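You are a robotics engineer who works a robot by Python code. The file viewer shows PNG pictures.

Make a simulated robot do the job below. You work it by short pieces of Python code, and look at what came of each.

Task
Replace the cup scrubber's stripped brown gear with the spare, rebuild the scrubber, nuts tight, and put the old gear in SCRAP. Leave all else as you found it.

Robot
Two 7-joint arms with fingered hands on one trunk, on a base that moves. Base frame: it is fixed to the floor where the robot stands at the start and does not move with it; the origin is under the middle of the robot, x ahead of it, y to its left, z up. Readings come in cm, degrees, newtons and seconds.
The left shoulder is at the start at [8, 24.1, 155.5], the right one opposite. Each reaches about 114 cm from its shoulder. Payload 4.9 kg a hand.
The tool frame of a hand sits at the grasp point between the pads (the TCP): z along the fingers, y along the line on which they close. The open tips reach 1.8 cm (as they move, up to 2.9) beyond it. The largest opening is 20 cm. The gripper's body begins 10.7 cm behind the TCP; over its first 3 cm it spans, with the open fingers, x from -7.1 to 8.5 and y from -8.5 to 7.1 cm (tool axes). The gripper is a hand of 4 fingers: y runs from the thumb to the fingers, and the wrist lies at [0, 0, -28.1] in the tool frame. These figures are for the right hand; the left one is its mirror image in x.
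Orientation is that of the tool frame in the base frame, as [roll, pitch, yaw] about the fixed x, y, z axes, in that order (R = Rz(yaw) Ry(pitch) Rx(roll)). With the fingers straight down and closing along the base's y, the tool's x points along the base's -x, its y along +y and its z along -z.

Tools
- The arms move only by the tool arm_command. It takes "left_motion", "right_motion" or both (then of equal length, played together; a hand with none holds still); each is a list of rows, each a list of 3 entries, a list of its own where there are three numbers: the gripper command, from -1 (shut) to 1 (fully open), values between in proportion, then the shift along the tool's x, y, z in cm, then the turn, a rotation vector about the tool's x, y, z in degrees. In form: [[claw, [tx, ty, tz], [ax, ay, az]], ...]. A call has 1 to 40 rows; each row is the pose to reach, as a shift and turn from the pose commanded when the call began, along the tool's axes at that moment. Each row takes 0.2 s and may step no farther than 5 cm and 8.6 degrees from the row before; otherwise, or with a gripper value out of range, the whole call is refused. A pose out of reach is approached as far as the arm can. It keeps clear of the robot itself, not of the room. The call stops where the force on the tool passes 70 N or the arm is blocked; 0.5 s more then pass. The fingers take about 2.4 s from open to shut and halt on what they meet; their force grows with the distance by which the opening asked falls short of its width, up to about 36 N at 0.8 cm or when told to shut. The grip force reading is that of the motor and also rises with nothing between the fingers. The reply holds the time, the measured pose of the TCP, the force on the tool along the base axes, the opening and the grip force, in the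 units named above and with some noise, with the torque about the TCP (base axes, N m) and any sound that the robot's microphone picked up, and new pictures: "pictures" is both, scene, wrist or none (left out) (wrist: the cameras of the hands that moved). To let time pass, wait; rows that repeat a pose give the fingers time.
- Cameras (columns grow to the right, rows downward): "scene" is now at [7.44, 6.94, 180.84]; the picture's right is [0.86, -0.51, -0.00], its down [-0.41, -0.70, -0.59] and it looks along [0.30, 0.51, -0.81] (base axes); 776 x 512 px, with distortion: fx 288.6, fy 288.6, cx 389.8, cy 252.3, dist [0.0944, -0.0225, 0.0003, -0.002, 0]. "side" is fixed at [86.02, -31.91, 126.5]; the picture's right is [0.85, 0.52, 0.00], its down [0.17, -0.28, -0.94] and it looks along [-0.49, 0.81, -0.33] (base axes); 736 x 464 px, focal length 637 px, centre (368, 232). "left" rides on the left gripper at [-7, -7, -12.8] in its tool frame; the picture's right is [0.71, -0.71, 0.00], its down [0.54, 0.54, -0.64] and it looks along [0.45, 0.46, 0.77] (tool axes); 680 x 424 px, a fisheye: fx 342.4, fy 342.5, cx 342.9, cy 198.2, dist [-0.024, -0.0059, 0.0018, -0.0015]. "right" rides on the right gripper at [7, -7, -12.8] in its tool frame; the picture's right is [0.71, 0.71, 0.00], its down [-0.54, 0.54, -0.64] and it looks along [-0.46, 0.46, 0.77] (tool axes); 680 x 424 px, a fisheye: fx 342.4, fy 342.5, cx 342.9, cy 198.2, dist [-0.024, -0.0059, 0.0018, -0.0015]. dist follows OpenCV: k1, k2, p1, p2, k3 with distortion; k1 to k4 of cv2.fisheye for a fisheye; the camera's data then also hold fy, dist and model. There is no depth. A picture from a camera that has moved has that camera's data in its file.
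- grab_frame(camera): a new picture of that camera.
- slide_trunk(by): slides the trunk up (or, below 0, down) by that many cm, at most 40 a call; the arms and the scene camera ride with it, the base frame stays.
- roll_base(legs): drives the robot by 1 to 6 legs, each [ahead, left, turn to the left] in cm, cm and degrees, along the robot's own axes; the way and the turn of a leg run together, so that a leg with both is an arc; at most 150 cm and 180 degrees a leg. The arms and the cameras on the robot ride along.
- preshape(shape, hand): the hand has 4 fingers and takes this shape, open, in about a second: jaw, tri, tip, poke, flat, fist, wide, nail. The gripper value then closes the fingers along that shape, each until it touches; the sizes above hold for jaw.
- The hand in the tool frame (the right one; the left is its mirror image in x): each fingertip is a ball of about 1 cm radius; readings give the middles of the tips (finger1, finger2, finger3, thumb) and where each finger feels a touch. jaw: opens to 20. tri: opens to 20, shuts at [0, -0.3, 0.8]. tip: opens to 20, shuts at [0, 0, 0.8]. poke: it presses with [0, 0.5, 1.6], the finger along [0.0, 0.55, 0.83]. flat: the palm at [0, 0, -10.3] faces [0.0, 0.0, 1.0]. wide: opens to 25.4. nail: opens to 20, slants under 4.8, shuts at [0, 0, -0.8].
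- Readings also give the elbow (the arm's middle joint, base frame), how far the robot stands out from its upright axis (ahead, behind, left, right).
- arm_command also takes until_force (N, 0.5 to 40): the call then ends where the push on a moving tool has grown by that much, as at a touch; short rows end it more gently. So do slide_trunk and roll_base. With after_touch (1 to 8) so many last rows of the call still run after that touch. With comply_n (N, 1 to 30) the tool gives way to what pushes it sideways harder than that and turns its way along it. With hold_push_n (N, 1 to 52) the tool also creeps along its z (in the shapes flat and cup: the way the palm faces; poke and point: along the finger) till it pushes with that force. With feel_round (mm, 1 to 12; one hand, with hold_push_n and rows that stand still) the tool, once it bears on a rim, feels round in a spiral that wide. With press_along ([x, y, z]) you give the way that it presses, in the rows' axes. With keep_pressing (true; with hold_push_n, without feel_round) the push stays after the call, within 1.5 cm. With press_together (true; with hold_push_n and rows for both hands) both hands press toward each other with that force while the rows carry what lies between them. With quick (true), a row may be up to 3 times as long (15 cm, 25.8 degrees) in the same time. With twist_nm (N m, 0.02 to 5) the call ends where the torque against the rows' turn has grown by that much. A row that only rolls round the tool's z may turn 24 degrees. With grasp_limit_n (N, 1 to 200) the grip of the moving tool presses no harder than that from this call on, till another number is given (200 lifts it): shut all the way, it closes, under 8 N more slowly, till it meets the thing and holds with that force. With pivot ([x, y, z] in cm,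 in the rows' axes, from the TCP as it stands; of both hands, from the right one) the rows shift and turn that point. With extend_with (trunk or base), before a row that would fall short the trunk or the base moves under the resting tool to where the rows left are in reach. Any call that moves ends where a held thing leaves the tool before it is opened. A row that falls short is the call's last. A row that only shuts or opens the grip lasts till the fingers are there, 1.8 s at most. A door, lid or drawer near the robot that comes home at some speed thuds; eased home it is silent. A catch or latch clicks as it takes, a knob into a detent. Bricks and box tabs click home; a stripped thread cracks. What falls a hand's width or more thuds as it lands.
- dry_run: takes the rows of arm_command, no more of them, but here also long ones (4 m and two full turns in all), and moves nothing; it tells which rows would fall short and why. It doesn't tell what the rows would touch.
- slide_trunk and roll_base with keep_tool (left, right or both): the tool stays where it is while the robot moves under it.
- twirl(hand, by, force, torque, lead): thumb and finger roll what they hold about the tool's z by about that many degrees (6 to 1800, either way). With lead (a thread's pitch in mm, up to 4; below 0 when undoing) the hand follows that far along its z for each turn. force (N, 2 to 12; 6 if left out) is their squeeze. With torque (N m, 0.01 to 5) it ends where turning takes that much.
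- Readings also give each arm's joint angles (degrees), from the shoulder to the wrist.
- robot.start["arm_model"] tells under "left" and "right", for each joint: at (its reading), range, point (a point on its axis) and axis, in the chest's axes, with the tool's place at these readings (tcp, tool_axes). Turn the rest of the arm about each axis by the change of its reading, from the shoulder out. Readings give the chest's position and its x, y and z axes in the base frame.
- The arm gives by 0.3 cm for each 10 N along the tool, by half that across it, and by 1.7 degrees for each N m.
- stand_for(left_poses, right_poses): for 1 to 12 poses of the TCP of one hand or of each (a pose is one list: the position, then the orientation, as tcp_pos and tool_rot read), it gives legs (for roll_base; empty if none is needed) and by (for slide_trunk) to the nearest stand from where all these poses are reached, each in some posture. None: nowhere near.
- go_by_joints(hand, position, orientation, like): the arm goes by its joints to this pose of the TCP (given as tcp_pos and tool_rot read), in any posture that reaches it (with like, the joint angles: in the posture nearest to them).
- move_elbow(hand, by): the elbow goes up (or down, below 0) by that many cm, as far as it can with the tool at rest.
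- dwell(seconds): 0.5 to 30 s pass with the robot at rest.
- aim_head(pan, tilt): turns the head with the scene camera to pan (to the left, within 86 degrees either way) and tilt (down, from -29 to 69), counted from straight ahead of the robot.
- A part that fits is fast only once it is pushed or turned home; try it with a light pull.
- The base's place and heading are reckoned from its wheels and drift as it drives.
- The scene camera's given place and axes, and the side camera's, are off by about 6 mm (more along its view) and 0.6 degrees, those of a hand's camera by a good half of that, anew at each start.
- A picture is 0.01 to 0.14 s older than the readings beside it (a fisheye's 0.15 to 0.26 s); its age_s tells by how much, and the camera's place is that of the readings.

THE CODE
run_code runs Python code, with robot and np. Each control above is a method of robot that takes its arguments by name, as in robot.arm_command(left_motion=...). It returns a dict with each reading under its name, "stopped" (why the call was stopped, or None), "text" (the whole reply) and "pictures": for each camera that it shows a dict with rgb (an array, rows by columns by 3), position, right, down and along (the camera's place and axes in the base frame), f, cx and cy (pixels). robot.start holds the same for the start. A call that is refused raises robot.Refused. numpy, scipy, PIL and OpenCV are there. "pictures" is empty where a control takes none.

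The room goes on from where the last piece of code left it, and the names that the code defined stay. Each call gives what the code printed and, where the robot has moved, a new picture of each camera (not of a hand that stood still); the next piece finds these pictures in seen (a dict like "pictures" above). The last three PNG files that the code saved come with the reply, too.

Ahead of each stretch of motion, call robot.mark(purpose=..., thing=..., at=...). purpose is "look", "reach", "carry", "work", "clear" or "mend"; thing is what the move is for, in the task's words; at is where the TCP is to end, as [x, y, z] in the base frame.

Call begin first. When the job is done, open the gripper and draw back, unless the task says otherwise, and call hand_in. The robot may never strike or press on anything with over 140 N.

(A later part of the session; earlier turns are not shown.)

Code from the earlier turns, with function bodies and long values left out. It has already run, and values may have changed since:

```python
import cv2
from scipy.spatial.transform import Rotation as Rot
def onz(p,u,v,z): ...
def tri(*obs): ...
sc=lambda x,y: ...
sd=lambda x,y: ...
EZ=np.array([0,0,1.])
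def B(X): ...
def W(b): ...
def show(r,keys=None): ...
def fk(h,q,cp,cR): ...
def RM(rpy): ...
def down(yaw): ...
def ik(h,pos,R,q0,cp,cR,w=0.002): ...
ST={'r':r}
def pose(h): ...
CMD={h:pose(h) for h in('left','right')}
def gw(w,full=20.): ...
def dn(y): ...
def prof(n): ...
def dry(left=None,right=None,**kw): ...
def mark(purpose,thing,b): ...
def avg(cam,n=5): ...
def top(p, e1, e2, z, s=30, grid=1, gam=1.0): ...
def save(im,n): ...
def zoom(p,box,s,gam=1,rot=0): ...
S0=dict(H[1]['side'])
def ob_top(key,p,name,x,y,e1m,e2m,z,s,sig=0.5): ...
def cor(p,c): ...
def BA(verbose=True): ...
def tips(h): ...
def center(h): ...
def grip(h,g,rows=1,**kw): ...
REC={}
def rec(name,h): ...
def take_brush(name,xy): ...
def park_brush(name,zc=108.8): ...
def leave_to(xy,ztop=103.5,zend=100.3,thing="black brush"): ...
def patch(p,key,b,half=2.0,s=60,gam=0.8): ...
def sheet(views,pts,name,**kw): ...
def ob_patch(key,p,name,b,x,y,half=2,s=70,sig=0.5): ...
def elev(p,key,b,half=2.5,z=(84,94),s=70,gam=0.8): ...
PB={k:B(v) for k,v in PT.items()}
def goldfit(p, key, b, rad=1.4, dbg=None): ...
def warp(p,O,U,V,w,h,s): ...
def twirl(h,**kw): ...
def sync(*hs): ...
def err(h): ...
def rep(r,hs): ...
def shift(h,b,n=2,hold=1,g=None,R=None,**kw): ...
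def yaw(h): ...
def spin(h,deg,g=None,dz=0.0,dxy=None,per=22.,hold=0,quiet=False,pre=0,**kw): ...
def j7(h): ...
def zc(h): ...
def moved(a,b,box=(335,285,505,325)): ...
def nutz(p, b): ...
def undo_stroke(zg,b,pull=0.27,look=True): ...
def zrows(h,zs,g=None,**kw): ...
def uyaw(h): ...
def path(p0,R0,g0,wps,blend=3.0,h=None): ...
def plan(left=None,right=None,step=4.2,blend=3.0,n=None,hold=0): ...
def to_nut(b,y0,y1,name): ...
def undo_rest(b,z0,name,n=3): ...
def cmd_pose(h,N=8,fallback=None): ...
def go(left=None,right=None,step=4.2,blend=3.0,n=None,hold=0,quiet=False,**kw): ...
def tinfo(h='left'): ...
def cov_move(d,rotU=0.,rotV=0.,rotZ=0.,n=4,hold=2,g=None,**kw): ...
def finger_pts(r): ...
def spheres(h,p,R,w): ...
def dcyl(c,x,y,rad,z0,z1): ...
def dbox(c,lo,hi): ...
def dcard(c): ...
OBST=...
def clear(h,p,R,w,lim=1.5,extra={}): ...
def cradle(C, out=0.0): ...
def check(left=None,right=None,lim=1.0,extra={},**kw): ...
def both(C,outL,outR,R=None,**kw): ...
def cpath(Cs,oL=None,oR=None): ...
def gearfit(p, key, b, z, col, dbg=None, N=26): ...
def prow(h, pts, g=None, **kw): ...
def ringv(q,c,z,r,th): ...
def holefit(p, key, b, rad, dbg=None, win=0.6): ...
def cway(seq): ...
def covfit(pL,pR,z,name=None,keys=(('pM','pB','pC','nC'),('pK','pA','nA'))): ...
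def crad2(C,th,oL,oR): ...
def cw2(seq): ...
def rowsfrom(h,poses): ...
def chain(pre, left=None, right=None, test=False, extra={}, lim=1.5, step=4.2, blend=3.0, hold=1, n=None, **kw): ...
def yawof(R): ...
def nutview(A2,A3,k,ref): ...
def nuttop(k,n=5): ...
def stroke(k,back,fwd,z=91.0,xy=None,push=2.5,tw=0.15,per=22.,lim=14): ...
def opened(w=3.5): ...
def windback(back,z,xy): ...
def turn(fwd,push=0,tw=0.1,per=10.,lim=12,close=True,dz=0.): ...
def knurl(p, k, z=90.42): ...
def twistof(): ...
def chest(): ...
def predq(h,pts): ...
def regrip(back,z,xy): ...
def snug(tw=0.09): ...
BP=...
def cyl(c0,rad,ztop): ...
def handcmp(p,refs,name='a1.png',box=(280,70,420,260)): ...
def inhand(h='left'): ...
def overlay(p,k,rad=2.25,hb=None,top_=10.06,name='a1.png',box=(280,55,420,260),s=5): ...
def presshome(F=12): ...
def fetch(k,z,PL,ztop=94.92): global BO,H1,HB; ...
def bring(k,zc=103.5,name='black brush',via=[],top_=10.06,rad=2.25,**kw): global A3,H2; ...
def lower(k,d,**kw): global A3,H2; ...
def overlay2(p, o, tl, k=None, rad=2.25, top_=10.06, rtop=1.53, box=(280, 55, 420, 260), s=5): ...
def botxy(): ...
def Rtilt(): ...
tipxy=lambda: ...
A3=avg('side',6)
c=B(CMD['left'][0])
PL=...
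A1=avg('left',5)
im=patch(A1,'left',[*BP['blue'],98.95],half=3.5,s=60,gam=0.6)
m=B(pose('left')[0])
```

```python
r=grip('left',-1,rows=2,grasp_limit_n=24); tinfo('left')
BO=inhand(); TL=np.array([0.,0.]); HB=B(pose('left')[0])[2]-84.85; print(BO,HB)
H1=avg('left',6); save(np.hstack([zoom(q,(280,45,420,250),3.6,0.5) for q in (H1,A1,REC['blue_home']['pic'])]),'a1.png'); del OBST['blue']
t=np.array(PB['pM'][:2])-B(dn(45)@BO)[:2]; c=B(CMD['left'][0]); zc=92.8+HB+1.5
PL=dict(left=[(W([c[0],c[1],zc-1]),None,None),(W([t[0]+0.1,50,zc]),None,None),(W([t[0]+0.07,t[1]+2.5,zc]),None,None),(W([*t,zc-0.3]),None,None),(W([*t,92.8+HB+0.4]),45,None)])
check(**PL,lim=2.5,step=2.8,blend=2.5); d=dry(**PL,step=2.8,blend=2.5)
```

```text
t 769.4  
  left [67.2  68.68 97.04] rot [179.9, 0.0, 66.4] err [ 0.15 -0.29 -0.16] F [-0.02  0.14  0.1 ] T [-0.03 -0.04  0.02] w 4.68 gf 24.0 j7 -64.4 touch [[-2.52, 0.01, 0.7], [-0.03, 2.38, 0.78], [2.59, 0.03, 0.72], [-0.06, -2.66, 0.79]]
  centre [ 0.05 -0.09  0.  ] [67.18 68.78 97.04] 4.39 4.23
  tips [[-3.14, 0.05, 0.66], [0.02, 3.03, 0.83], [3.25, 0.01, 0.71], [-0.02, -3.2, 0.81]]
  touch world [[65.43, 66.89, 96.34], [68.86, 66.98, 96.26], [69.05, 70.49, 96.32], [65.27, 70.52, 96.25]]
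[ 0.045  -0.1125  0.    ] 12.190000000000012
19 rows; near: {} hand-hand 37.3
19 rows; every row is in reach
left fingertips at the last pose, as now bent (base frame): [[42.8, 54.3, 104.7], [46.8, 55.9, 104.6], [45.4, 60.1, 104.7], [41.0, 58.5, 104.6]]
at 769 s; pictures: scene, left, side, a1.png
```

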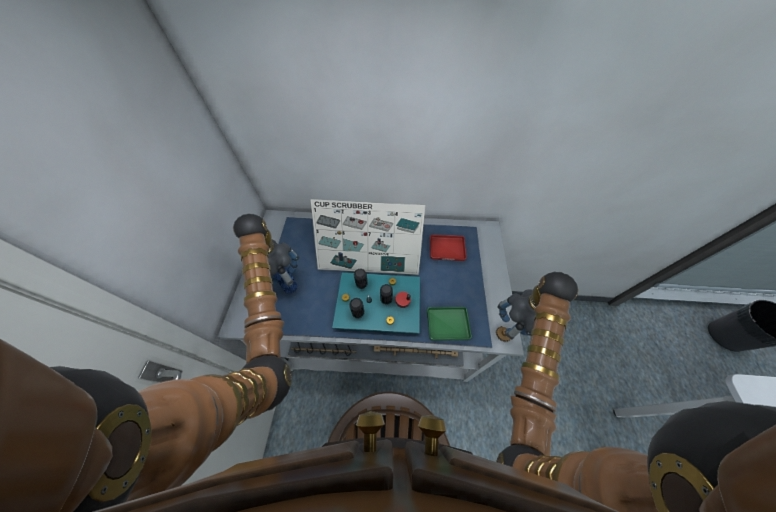

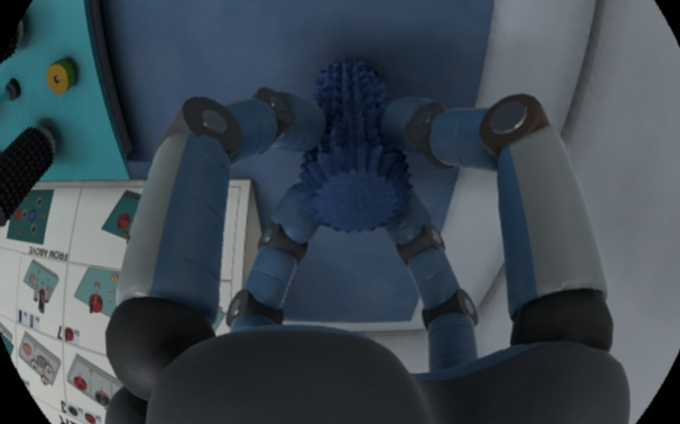

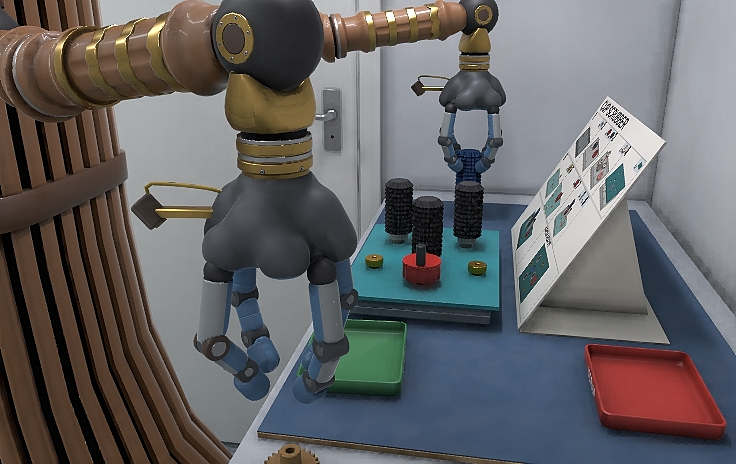

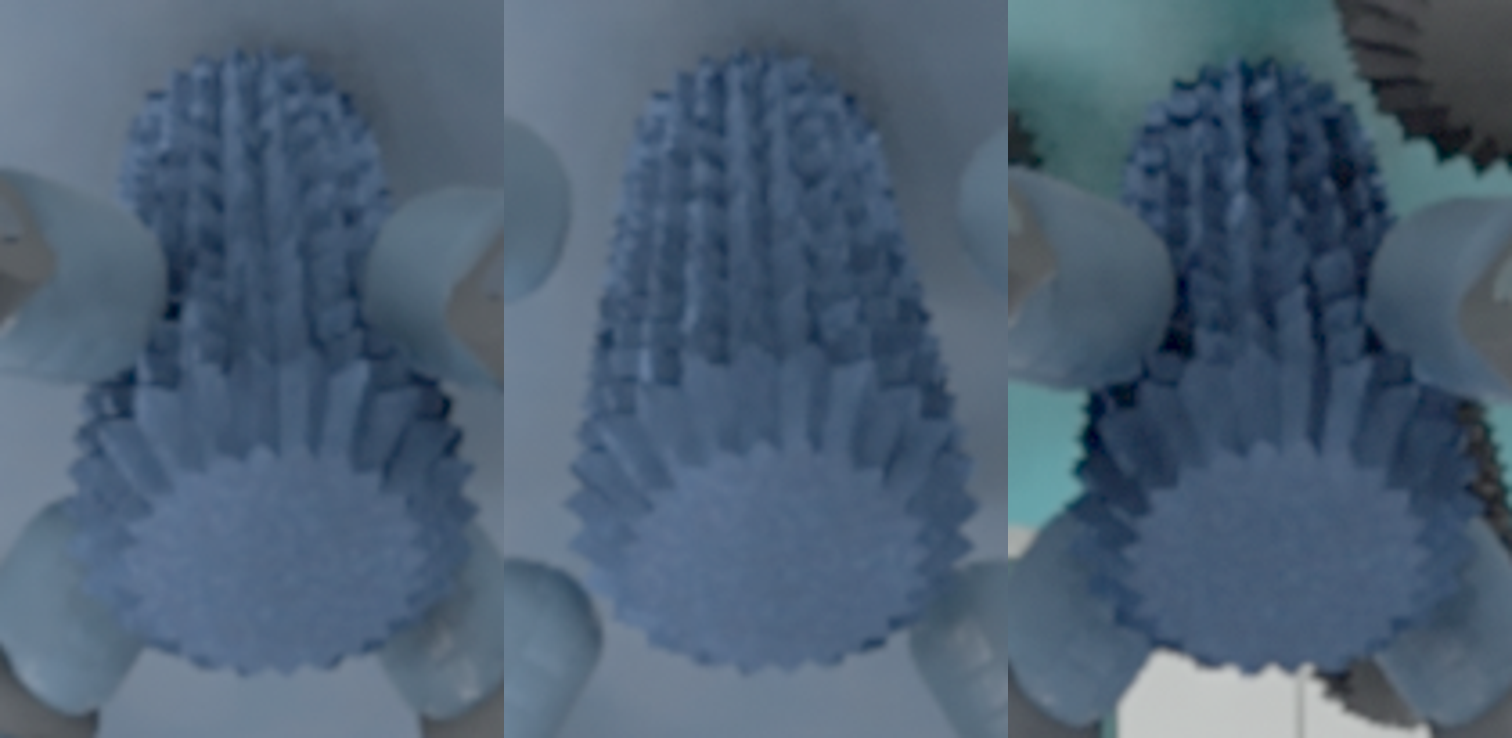

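```python
mark('carry','blue brush',[*t,89.5+HB])
r=go(**PL,step=2.8,blend=2.5,hold=2)
k='pM'; print('bottom',botxy(),'pin',PB[k],inhand())
A3=avg('side',6); H2=avg('left',6)
save(np.hstack([elev(A3,'side',PB[k],half=4,z=(88,110),s=45,gam=0.6),elev(S0,'side',PB[k],half=4,z=(88,110),s=45,gam=0.6)]),'a2.png'); save(overlay2(H2,BO,TL,k,rad=2.6,top_=14.1,rtop=1.8,box=(280,30,420,250)),'a1.png')
```

```text
t 774.3  
  left [ 61.7   37.33 105.36] rot [179.9, -0.1, 66.5] err [-0.1   0.1  -0.03] F [-0.11  0.29 -0.63] T [0.   0.   0.03] w 4.74 gf 24.3 j7 -26.2 touch [[-2.38, 0.08, 0.66], [0.04, 2.44, 0.72], [2.59, -0.06, 0.69], [-0.09, -2.57, 0.68]]
bottom [61.69 37.44 93.17] pin [61.75 37.34 92.8 ] [ 0.08   -0.0975  0.    ]
at 774 s; pictures: scene, left, side, a2.png, a1.png
```

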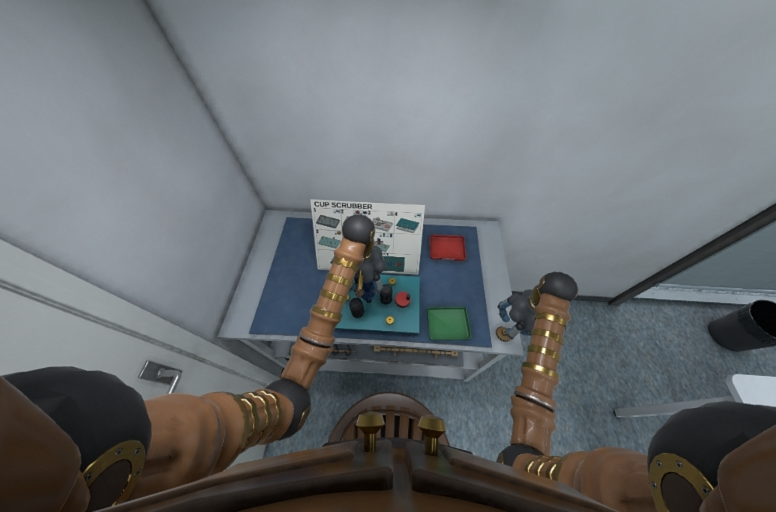

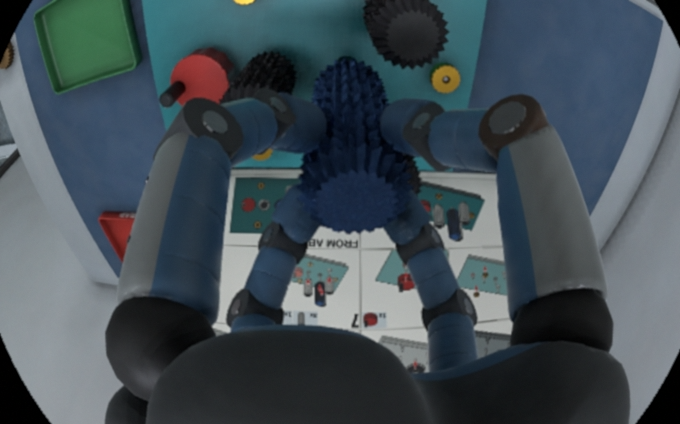

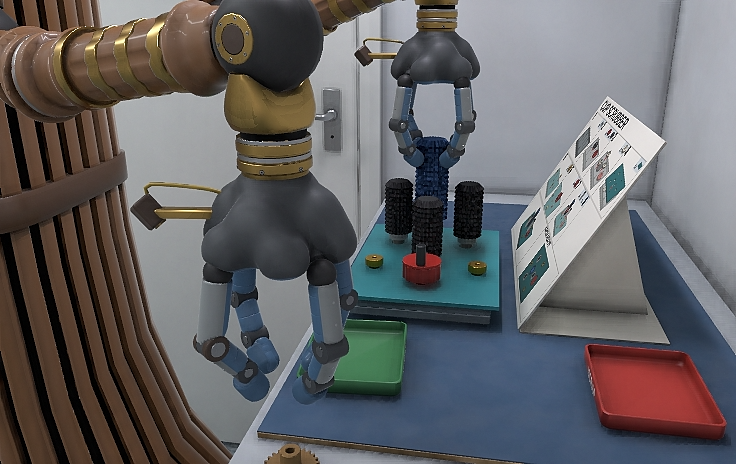

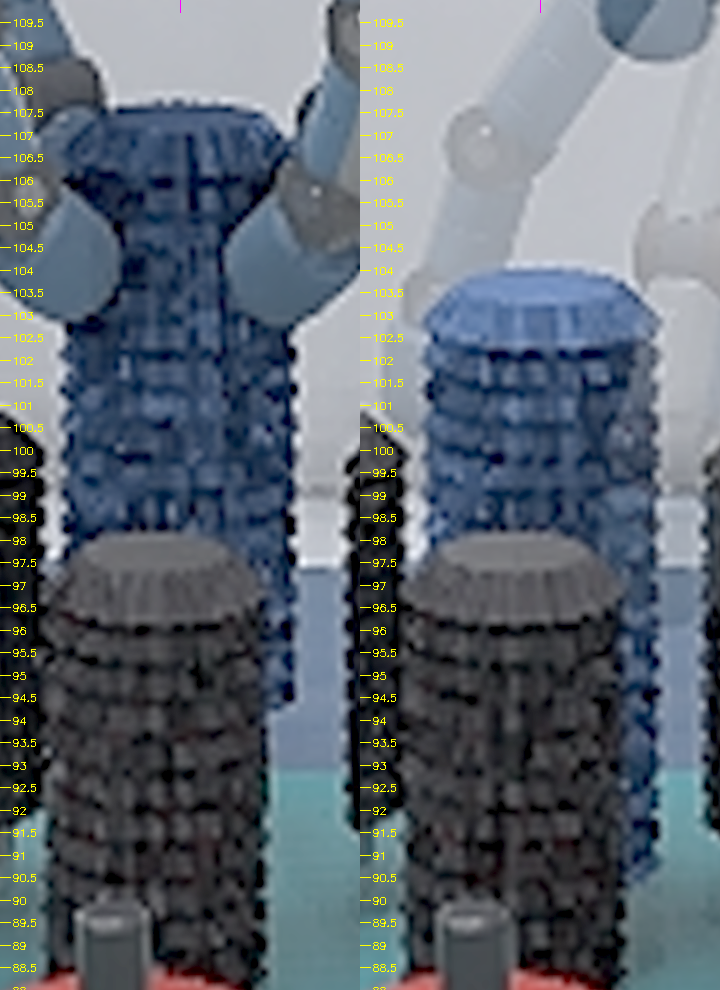

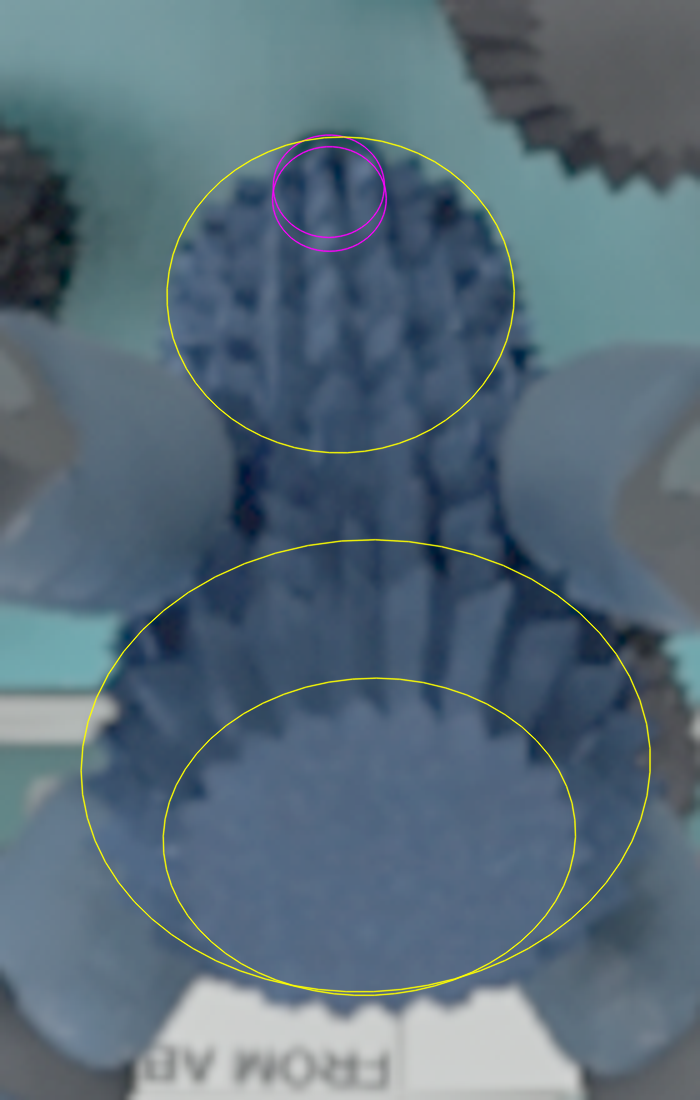

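```python
r=lower('pM',(0.03,-0.09))
```

```text
t 777.8 STOP: stopped in row 15 (left hand): the force on the tool changed by as much as was asked; the commanded pose now l 
  left [ 61.81  37.12 101.63] rot [180.0, -0.1, 66.4] err [-0.01 -0.04  0.07] F [ 0.4  -0.91 -0.3 ] T [0.01 0.03 0.  ] w 4.78 gf 24.3 j7 -26.3 touch [[-2.45, 0.04, 0.68], [0.03, 2.36, 0.8], [2.6, 0.02, 0.71], [0.0, -2.63, 0.7]]
bottom [61.77 37.25 89.44] [ 0.065  -0.1325  0.    ]
at 778 s; pictures: scene, left, side, a2.png
```

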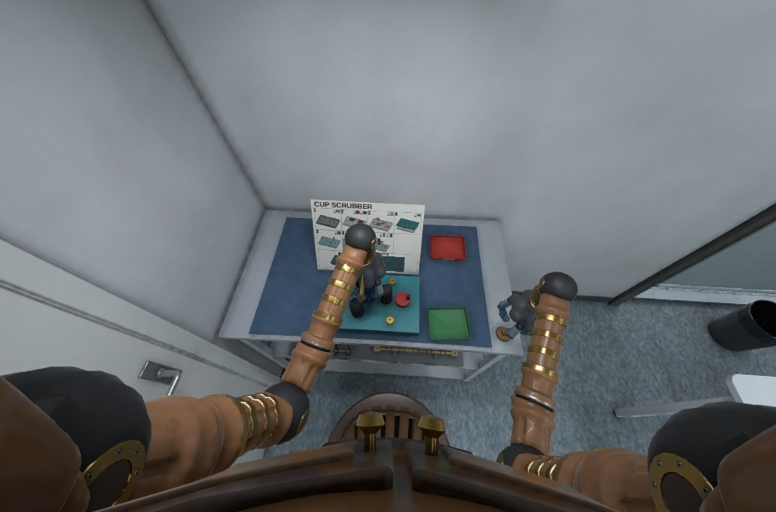

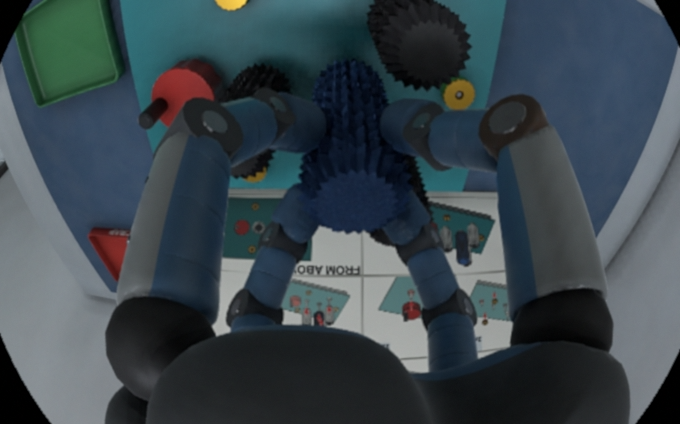

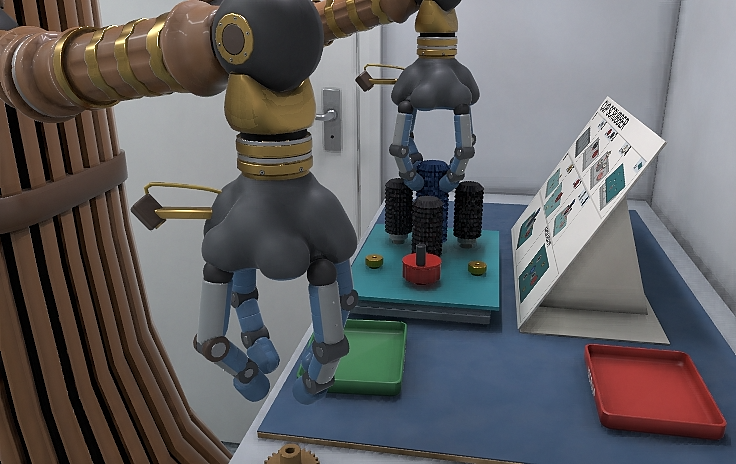

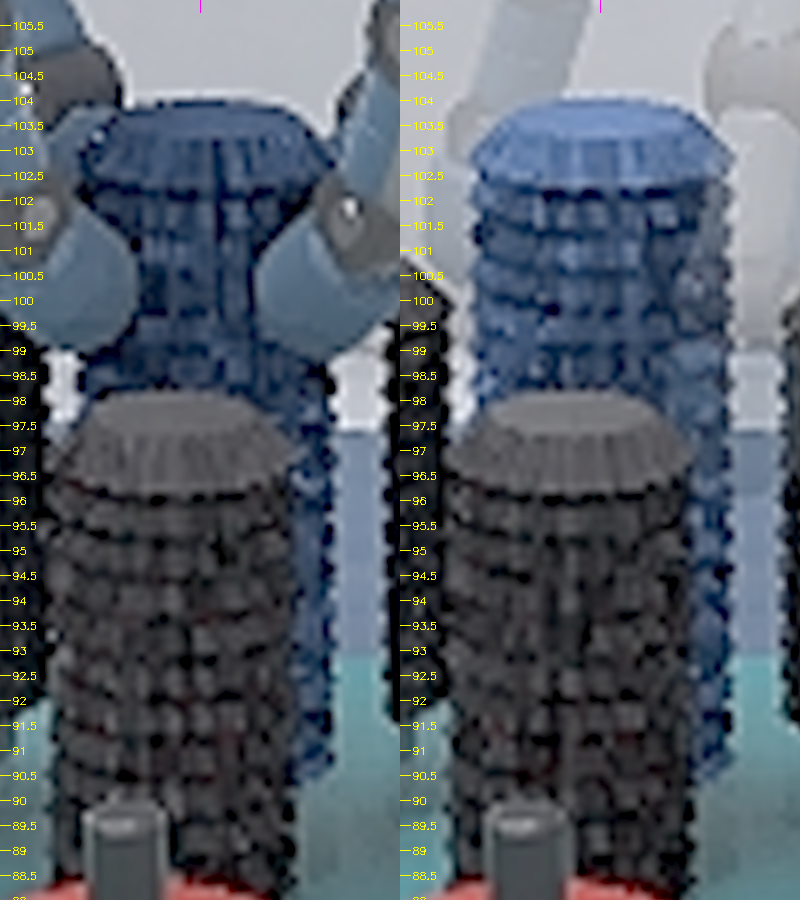

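```python
mark('work','blue brush',[61.8,37.15,101.5])
r=presshome(10)
mark('clear','blue brush',[61.8,37.2,107.5])
r=grip('left',gw(7.3),rows=2)
OBST['hM']=cyl(PB['pM'],2.65,103.8)
A2=avg('right',5); dbg=[]
print(gearfit(A2,'right',[52.4,-12.95],85.1,'brown',dbg)); dbg.append(cv2.resize(patch(A2,'right',[52.4,-12.95,86.85],half=2,s=90),(360,360))); save(np.hstack(dbg),'a1.png')
print(B(REC['old_park']['pose'][0]),REC['old_park']['touch'])
c=B(CMD['left'][0])
PL=dict(left=[(W([c[0],c[1],107.3]),None,None),(W([61,62,107.3]),45,None)],right=[(W([52.4,-12.95,87.2]),141,gw(3.6))])
check(**PL,lim=2.0,blend=1.2,step=3.2); dry(**PL,blend=1.2,step=3.2)
def Rlean(y,deg,dirn=0):
    ax=np.cross(-EZ,W([np.cos(np.radians(dirn)),np.sin(np.radians(dirn)),0])); return Rot.from_rotvec(ax*np.radians(deg)).as_matrix()@dn(y)
for e1 in (86.5,87.5,88.8):
    for lean in (0,6,12): print(e1,lean,predq('right',[([70,-3,95],141),([e1,5.5,95],Rlean(141,lean)),([e1,5.5,88.5],Rlean(141,lean))]))
```

```text
t 779.0 STOP: stopped in row 4 (left hand): the force on the tool changed by as much as was asked; the commanded pose now li 
  left [ 61.84  37.11 101.63] rot [180.0, 0.0, 66.4] err [ 0.01 -0.05  0.09] F [-0.02 -0.32  0.3 ] T [ 0.04  0.03 -0.01] w 4.75 gf 24.6 j7 -26.3 touch [[-2.52, 0.02, 0.73], [-0.02, 2.35, 0.82], [2.55, 0.03, 0.69], [-0.04, -2.62, 0.68]]
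t 780.6  
  left [ 61.88  37.27 101.64] rot [179.9, -0.1, 66.4] err [0.06 0.1  0.1 ] F [0.16 0.13 0.48] T [ 0.02 -0.02 -0.01] w 7.47 gf 0.1 j7 -26.2 touch None
  centre [ 0.   -0.04  0.  ] [ 61.86  37.3  101.64] 7.19 7.32
[ 52.4  -12.85   7.48  11.53]
[ 52.45 -12.98  87.19] [[1.04, -0.04, 0.76], [0.02, 0.96, 0.81], [-0.9, -0.08, 0.77], [-0.05, -0.91, 0.8]]
13 rows; near: {('left', 'hA'): 1.33, ('left', 'hC'): 0.42, ('left', 'hB'): 0.41, ('left', 'hM'): 0.79, ('right', 'mat'): 1.3, ('right', 'bench'): 0.87} hand-hand 36.0
13 rows; every row is in reach
left fingertips at the last pose, as now bent (base frame): [[32.5, 75.7, 106.5], [38.5, 78.0, 106.5], [36.2, 84.1, 106.5], [30.0, 81.8, 106.5]]
right fingertips at the last pose, as now bent (base frame): [[50.7, 7.8, 86.5], [54.3, 9.7, 86.5], [56.1, 6.1, 86.5], [52.6, 4.2, 86.5]]
86.5 0 (array([ -3.,  49.,  10.,  11.,  -9., -60., -50.]), np.float64(0.34))
86.5 6 (array([ -6.,  36.,  11.,  35.,  -7., -65., -52.]), np.float64(0.0))
86.5 12 (array([ -8.,  30.,  11.,  46.,  -6., -63., -52.]), np.float64(0.0))
87.5 0 (array([ -3.,  49.,  11.,  11.,  -9., -59., -50.]), np.float64(1.04))
87.5 6 (array([ -5.,  40.,  10.,  29.,  -7., -63., -52.]), np.float64(0.0))
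87.5 12 (array([ -7.,  32.,  11.,  42.,  -6., -62., -52.]), np.float64(0.0))
88.8 0 (array([ -4.,  50.,  12.,  11., -10., -59., -51.]), np.float64(1.97))
88.8 6 (array([ -4.,  47.,  10.,  15.,  -8., -56., -50.]), np.float64(0.01))
88.8 12 (array([ -6.,  35.,  11.,  36.,  -7., -59., -52.]), np.float64(0.0))
at 781 s; pictures: scene, left, side, a1.png
```

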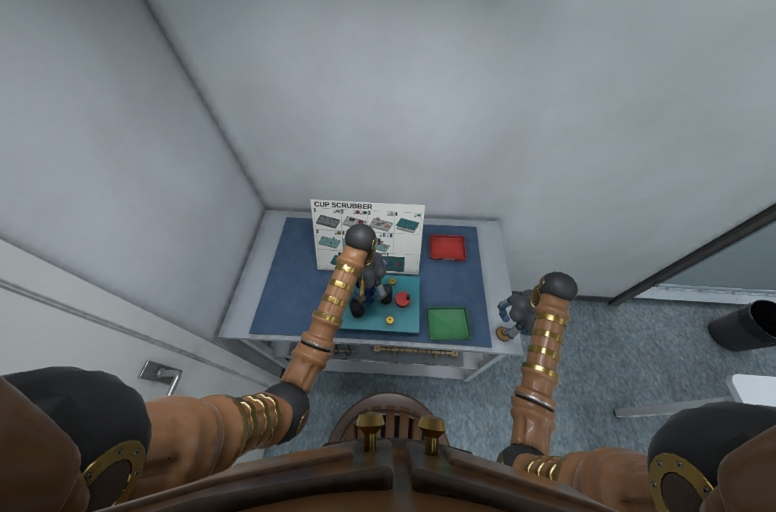

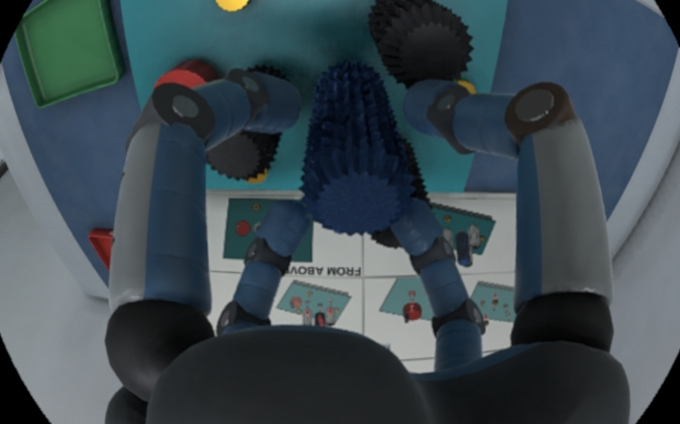

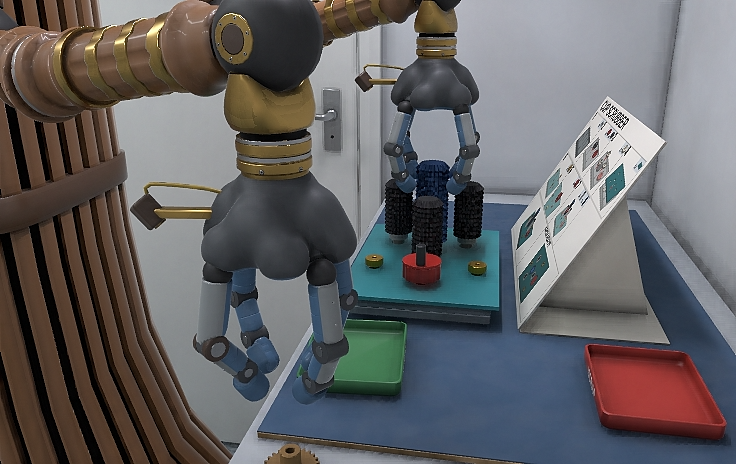

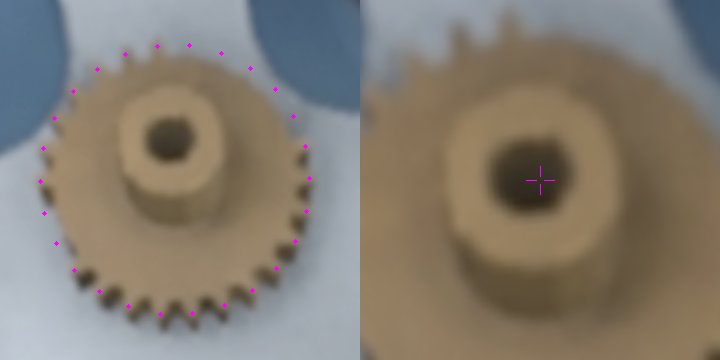

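```python
cp,cR=chest(); q=np.array(ST['r']['right_joint angles'],float)
for e1 in (87.5,88.8):
    qq=q
    for b in ([52.4,-12.9,87.2],[70,-3,95],[e1,5.5,94],[e1,5.5,88.5]): qq,e=ik('right',W(b),dn(141),qq,cp-EZ*8.9,cR)
    print(e1,np.round(qq),round(e,2))
mark('clear','blue brush',[60,63,107.5])
PL=dict(left=[(W([c[0],c[1],107.6]),None,None),(W([60,63,107.6]),45,None)])
r=go(**PL,blend=1.2,step=3.4,hold=1)
print(r['left_joint angles'],B(pose('right')[0]))
```

```text
87.5 [ -7.  39.  10.  44.  -7. -83. -52.] 0.0
88.8 [ -6.  42.  10.  39.  -7. -80. -52.] 0.0
t 784.0  
  left [ 59.83  63.   107.64] rot [179.9, -0.1, 66.4] err [-0.17 -0.    0.04] F [-0.32  0.55  0.1 ] T [-0.04  0.01 -0.03] w 7.47 gf 0.0 j7 -59.5 touch None
[10.0, 1.2, 5.2, 113.3, -0.1, -114.3, -59.5] [ 52.43 -13.02  96.17]
at 784 s; pictures: scene, left, side
```

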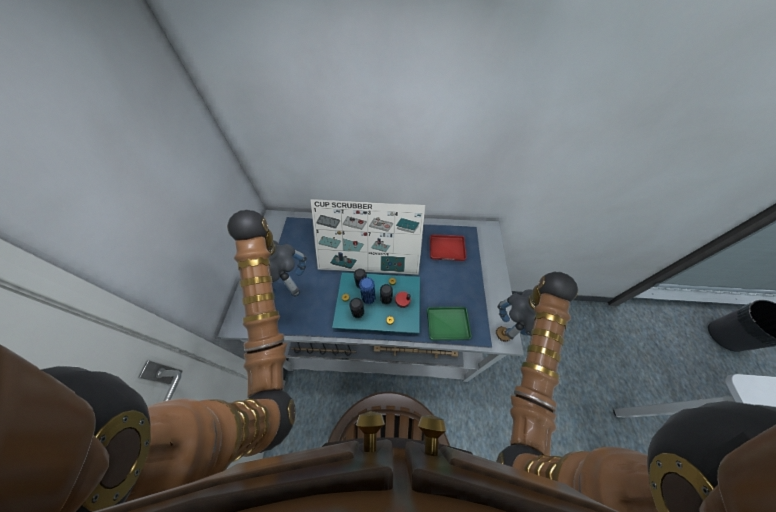

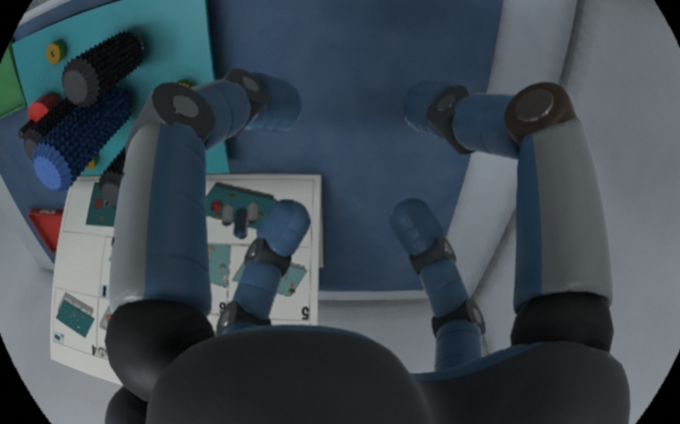

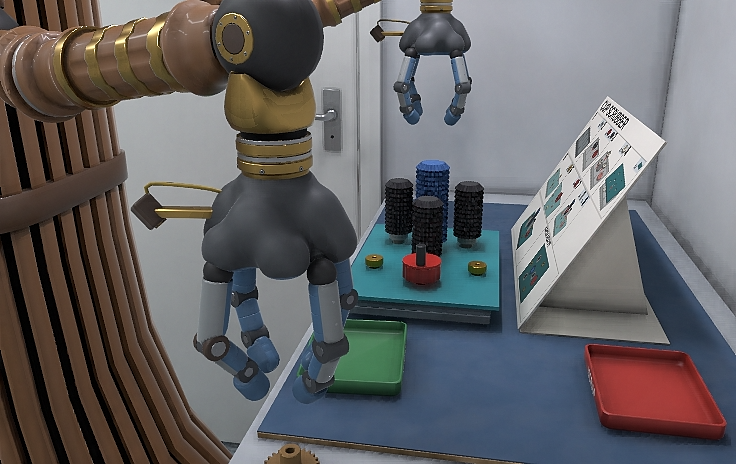

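```python
mark('reach','old gear',[52.43,-12.95,87.3])
r=robot.slide_trunk(by=-8.85); ST['r']=r; sync(); rep(r,['left','right'])
m=B(pose('right')[0])
A2=avg('right',3); save(patch(A2,'right',[m[0],m[1],86.85],half=3,s=70),'a1.png')
if not r['stopped'] and 87.05<m[2]<87.5 and np.hypot(m[0]-52.43,m[1]+12.9)<0.35:
    r=grip('right',-1,rows=2,grasp_limit_n=14); tinfo('right')
```

```text
t 785.6  
  left [59.84 62.89 98.97] rot [179.9, -0.1, 66.4] err [-0.   -0.06  0.13] F [ 0.   0.  -0.1] T [ 0.    0.01 -0.01] w 7.47 gf 0.0 j7 -59.4 touch None
  right [ 52.31 -12.99  87.37] rot [180.0, -0.3, 162.4] err [-0.1  -0.05  0.04] F [-0.48  1.26  0.6 ] T [-0.01 -0.02 -0.03] w 3.85 gf 0.0 j7 -72.9 touch None
t 787.5  
  right [ 52.32 -12.98  87.33] rot [180.0, -0.3, 162.4] err [-0.1  -0.04  0.  ] F [-0.09  0.05  0.36] T [0.01 0.01 0.  ] w 1.27 gf 13.9 j7 -72.9 touch [[0.91, 0.0, 0.86], [-0.03, 0.98, 0.76], [-0.89, 0.02, 0.84], [-0.04, -0.79, 0.83]]
  centre [0.02 0.14 0.  ] [ 52.39 -12.86  87.33] 1.19 1.22
  tips [[1.61, -0.02, 0.97], [0.02, 1.75, 0.77], [-1.58, -0.02, 0.78], [-0.04, -1.47, 0.79]]
  touch world [[51.61, -12.41, 86.47], [52.95, -12.24, 86.57], [53.02, -13.52, 86.49], [51.85, -13.62, 86.5]]
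at 787 s; pictures: scene, right, left, side, a1.png
```

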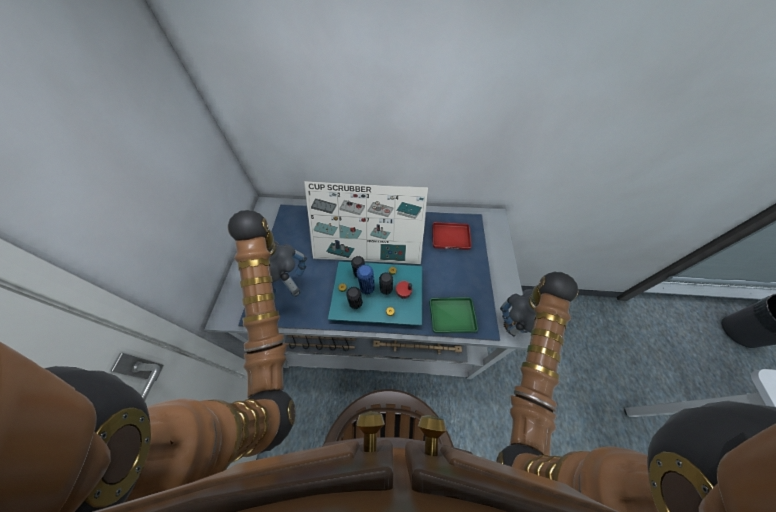

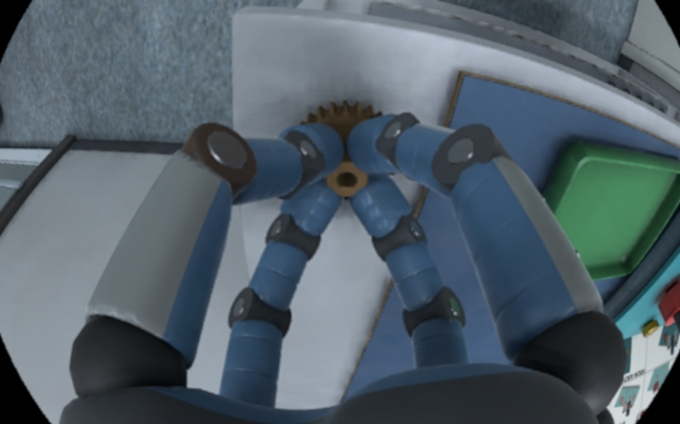

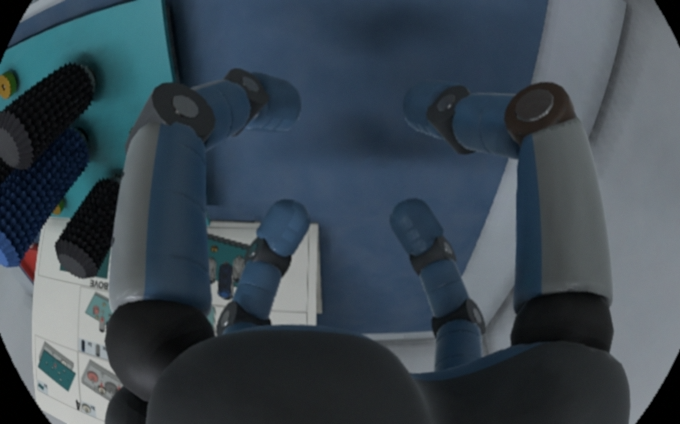

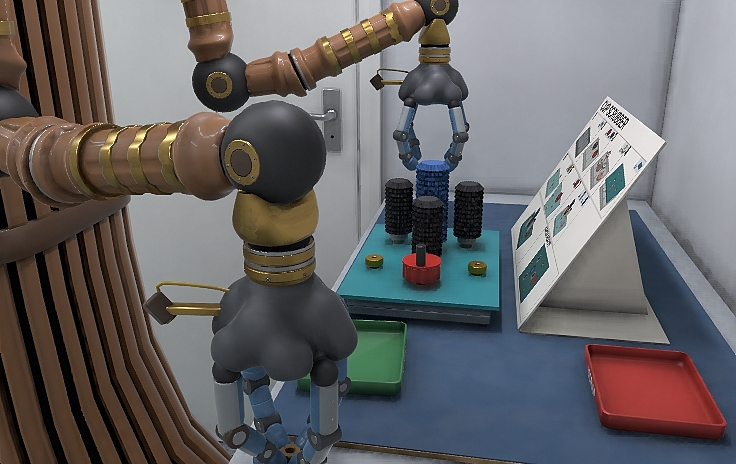

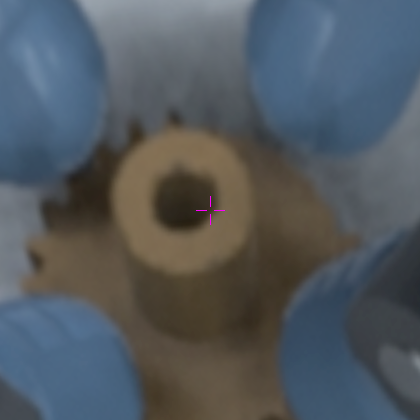

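```python
c=B(CMD['right'][0]); T=np.array([88.3,5.5])
mark('carry','old gear',[*T,88.7])
PL=dict(right=[(W([c[0],c[1],95]),None,None),(W([*T,95.5]),None,None),(W([*T,89.8]),141,None)])
check(**PL,lim=2.5,step=3.8,blend=2.5); d=dry(**PL,step=3.8,blend=2.5)
assert 'every row is in reach' in d['text']
r=go(**PL,step=3.8,blend=2.5); print(r['right_joint angles'])
assert not r['stopped'] and r['right_width']>1.0
r=prow('right',[(0,0,-z) for z in (0.3,0.6,0.85,1.05,1.25,1.45,1.65)],until_force=2.5)
A3=avg('side',4); save(zoom(A3,(540,280,736,464),5),'a1.png')
```

```text
18 rows; near: {('right', 'mat'): 2.29, ('right', 'bench'): 1.89, ('right', 'red'): 0.66} hand-hand 48.0
18 rows; every row is in reach
right fingertips at the last pose, as now bent (base frame): [[78.7, 37.7, 88.8], [80.8, 38.8, 88.9], [81.8, 36.7, 88.9], [79.8, 35.7, 88.9]]
t 792.2  
  right [88.39  5.5  89.67] rot [-179.9, -0.3, 162.4] err [ 0.11  0.03 -0.01] F [-0.2  -0.24 -0.5 ] T [-0.01 -0.03  0.  ] w 1.28 gf 14.2 j7 -52.1 touch [[0.85, 0.03, 0.87], [0.01, 0.94, 0.81], [-0.92, 0.0, 0.8], [-0.01, -0.77, 0.88]]
[-5.5, 38.9, 8.1, 45.9, -5.0, -84.6, -52.1]
t 793.9 STOP: stopped in row 6 (right hand): the force on the tool changed by as much as was asked; the commanded pose now l 
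  right [88.25  5.47 88.7 ] rot [180.0, -0.3, 162.4] err [-0.01  0.    0.09] F [0.51 1.3  1.1 ] T [ 0.04 -0.01 -0.01] w 1.28 gf 14.2 j7 -52.0 touch [[0.87, -0.01, 0.94], [-0.01, 0.98, 0.82], [-0.89, -0.03, 0.88], [-0.02, -0.82, 0.78]]
at 794 s; pictures: scene, right, side, a1.png
```

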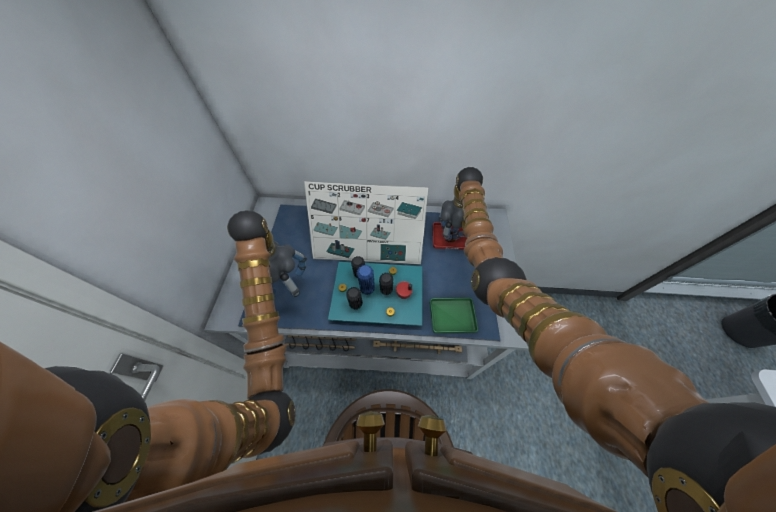

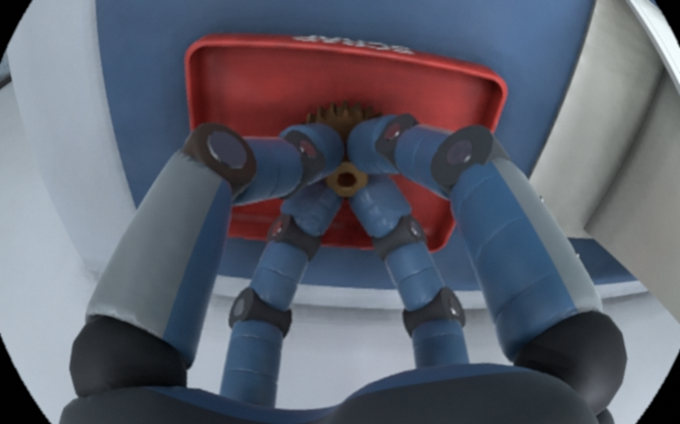

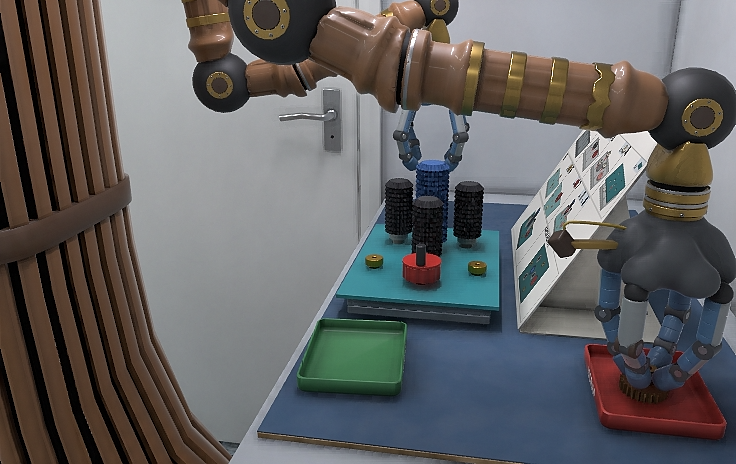

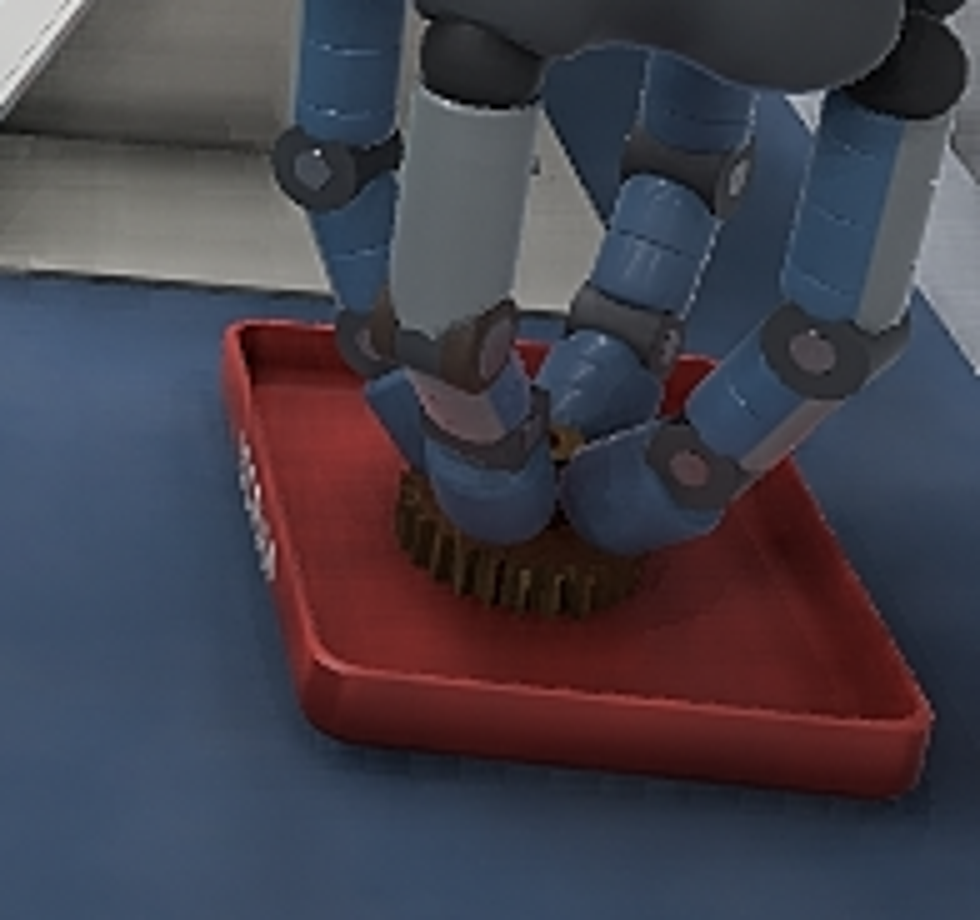

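```python
mark('clear','old gear',[62,-10,103])
r=grip('right',gw(3.8),rows=2); assert opened(3.2)
r=robot.slide_trunk(by=8.85); ST['r']=r; sync(); rep(r,['right'])
PL=dict(right=[(W([62,-10,103]),141,gw(10))])
check(**PL,lim=3); d=dry(**PL); assert 'every row is in reach' in d['text']
r=go(**PL,hold=1)
A3=avg('side',8); A0=avg('scene',6); A2=avg('right',4); A1=avg('left',4)
save(np.vstack([zoom(A3,(290,140,736,464),3),zoom(S0,(290,140,736,464),3)]),'a1.png')
save(zoom(A0,(230,180,540,360),4.5),'a2.png')
```

```text
t 795.4  
  right [88.26  5.45 88.67] rot [-179.9, -0.3, 162.4] err [ 0.   -0.01  0.06] F [-0.12 -0.04  0.46] T [-0.04  0.01 -0.03] w 3.77 gf 0.0 j7 -52.0 touch None
  centre [ 0.01 -0.09  0.  ] [88.19  5.39 88.67] 3.73 3.76
t 797.1  
  right [88.36  5.43 97.4 ] rot [-179.9, -0.3, 162.4] err [ 0.05 -0.07 -0.03] F [0.01 0.85 0.5 ] T [-0.02  0.02  0.03] w 3.77 gf 0.0 j7 -52.0 touch None
11 rows; near: {} hand-hand 48.0
11 rows; every row is in reach
right fingertips at the last pose, as now bent (base frame): [[58.7, 14.1, 102.2], [62.3, 15.9, 102.2], [64.2, 12.3, 102.2], [60.5, 10.4, 102.2]]
t 799.8  
  right [ 61.9   -9.73 103.09] rot [180.0, -0.3, 162.4] err [-0.1   0.27  0.09] F [ 0.   0.  -0.5] T [ 0.    0.   -0.02] w 9.85 gf 0.0 j7 -68.4 touch None
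at 800 s; pictures: scene, right, left, side, a1.png, a2.png
```

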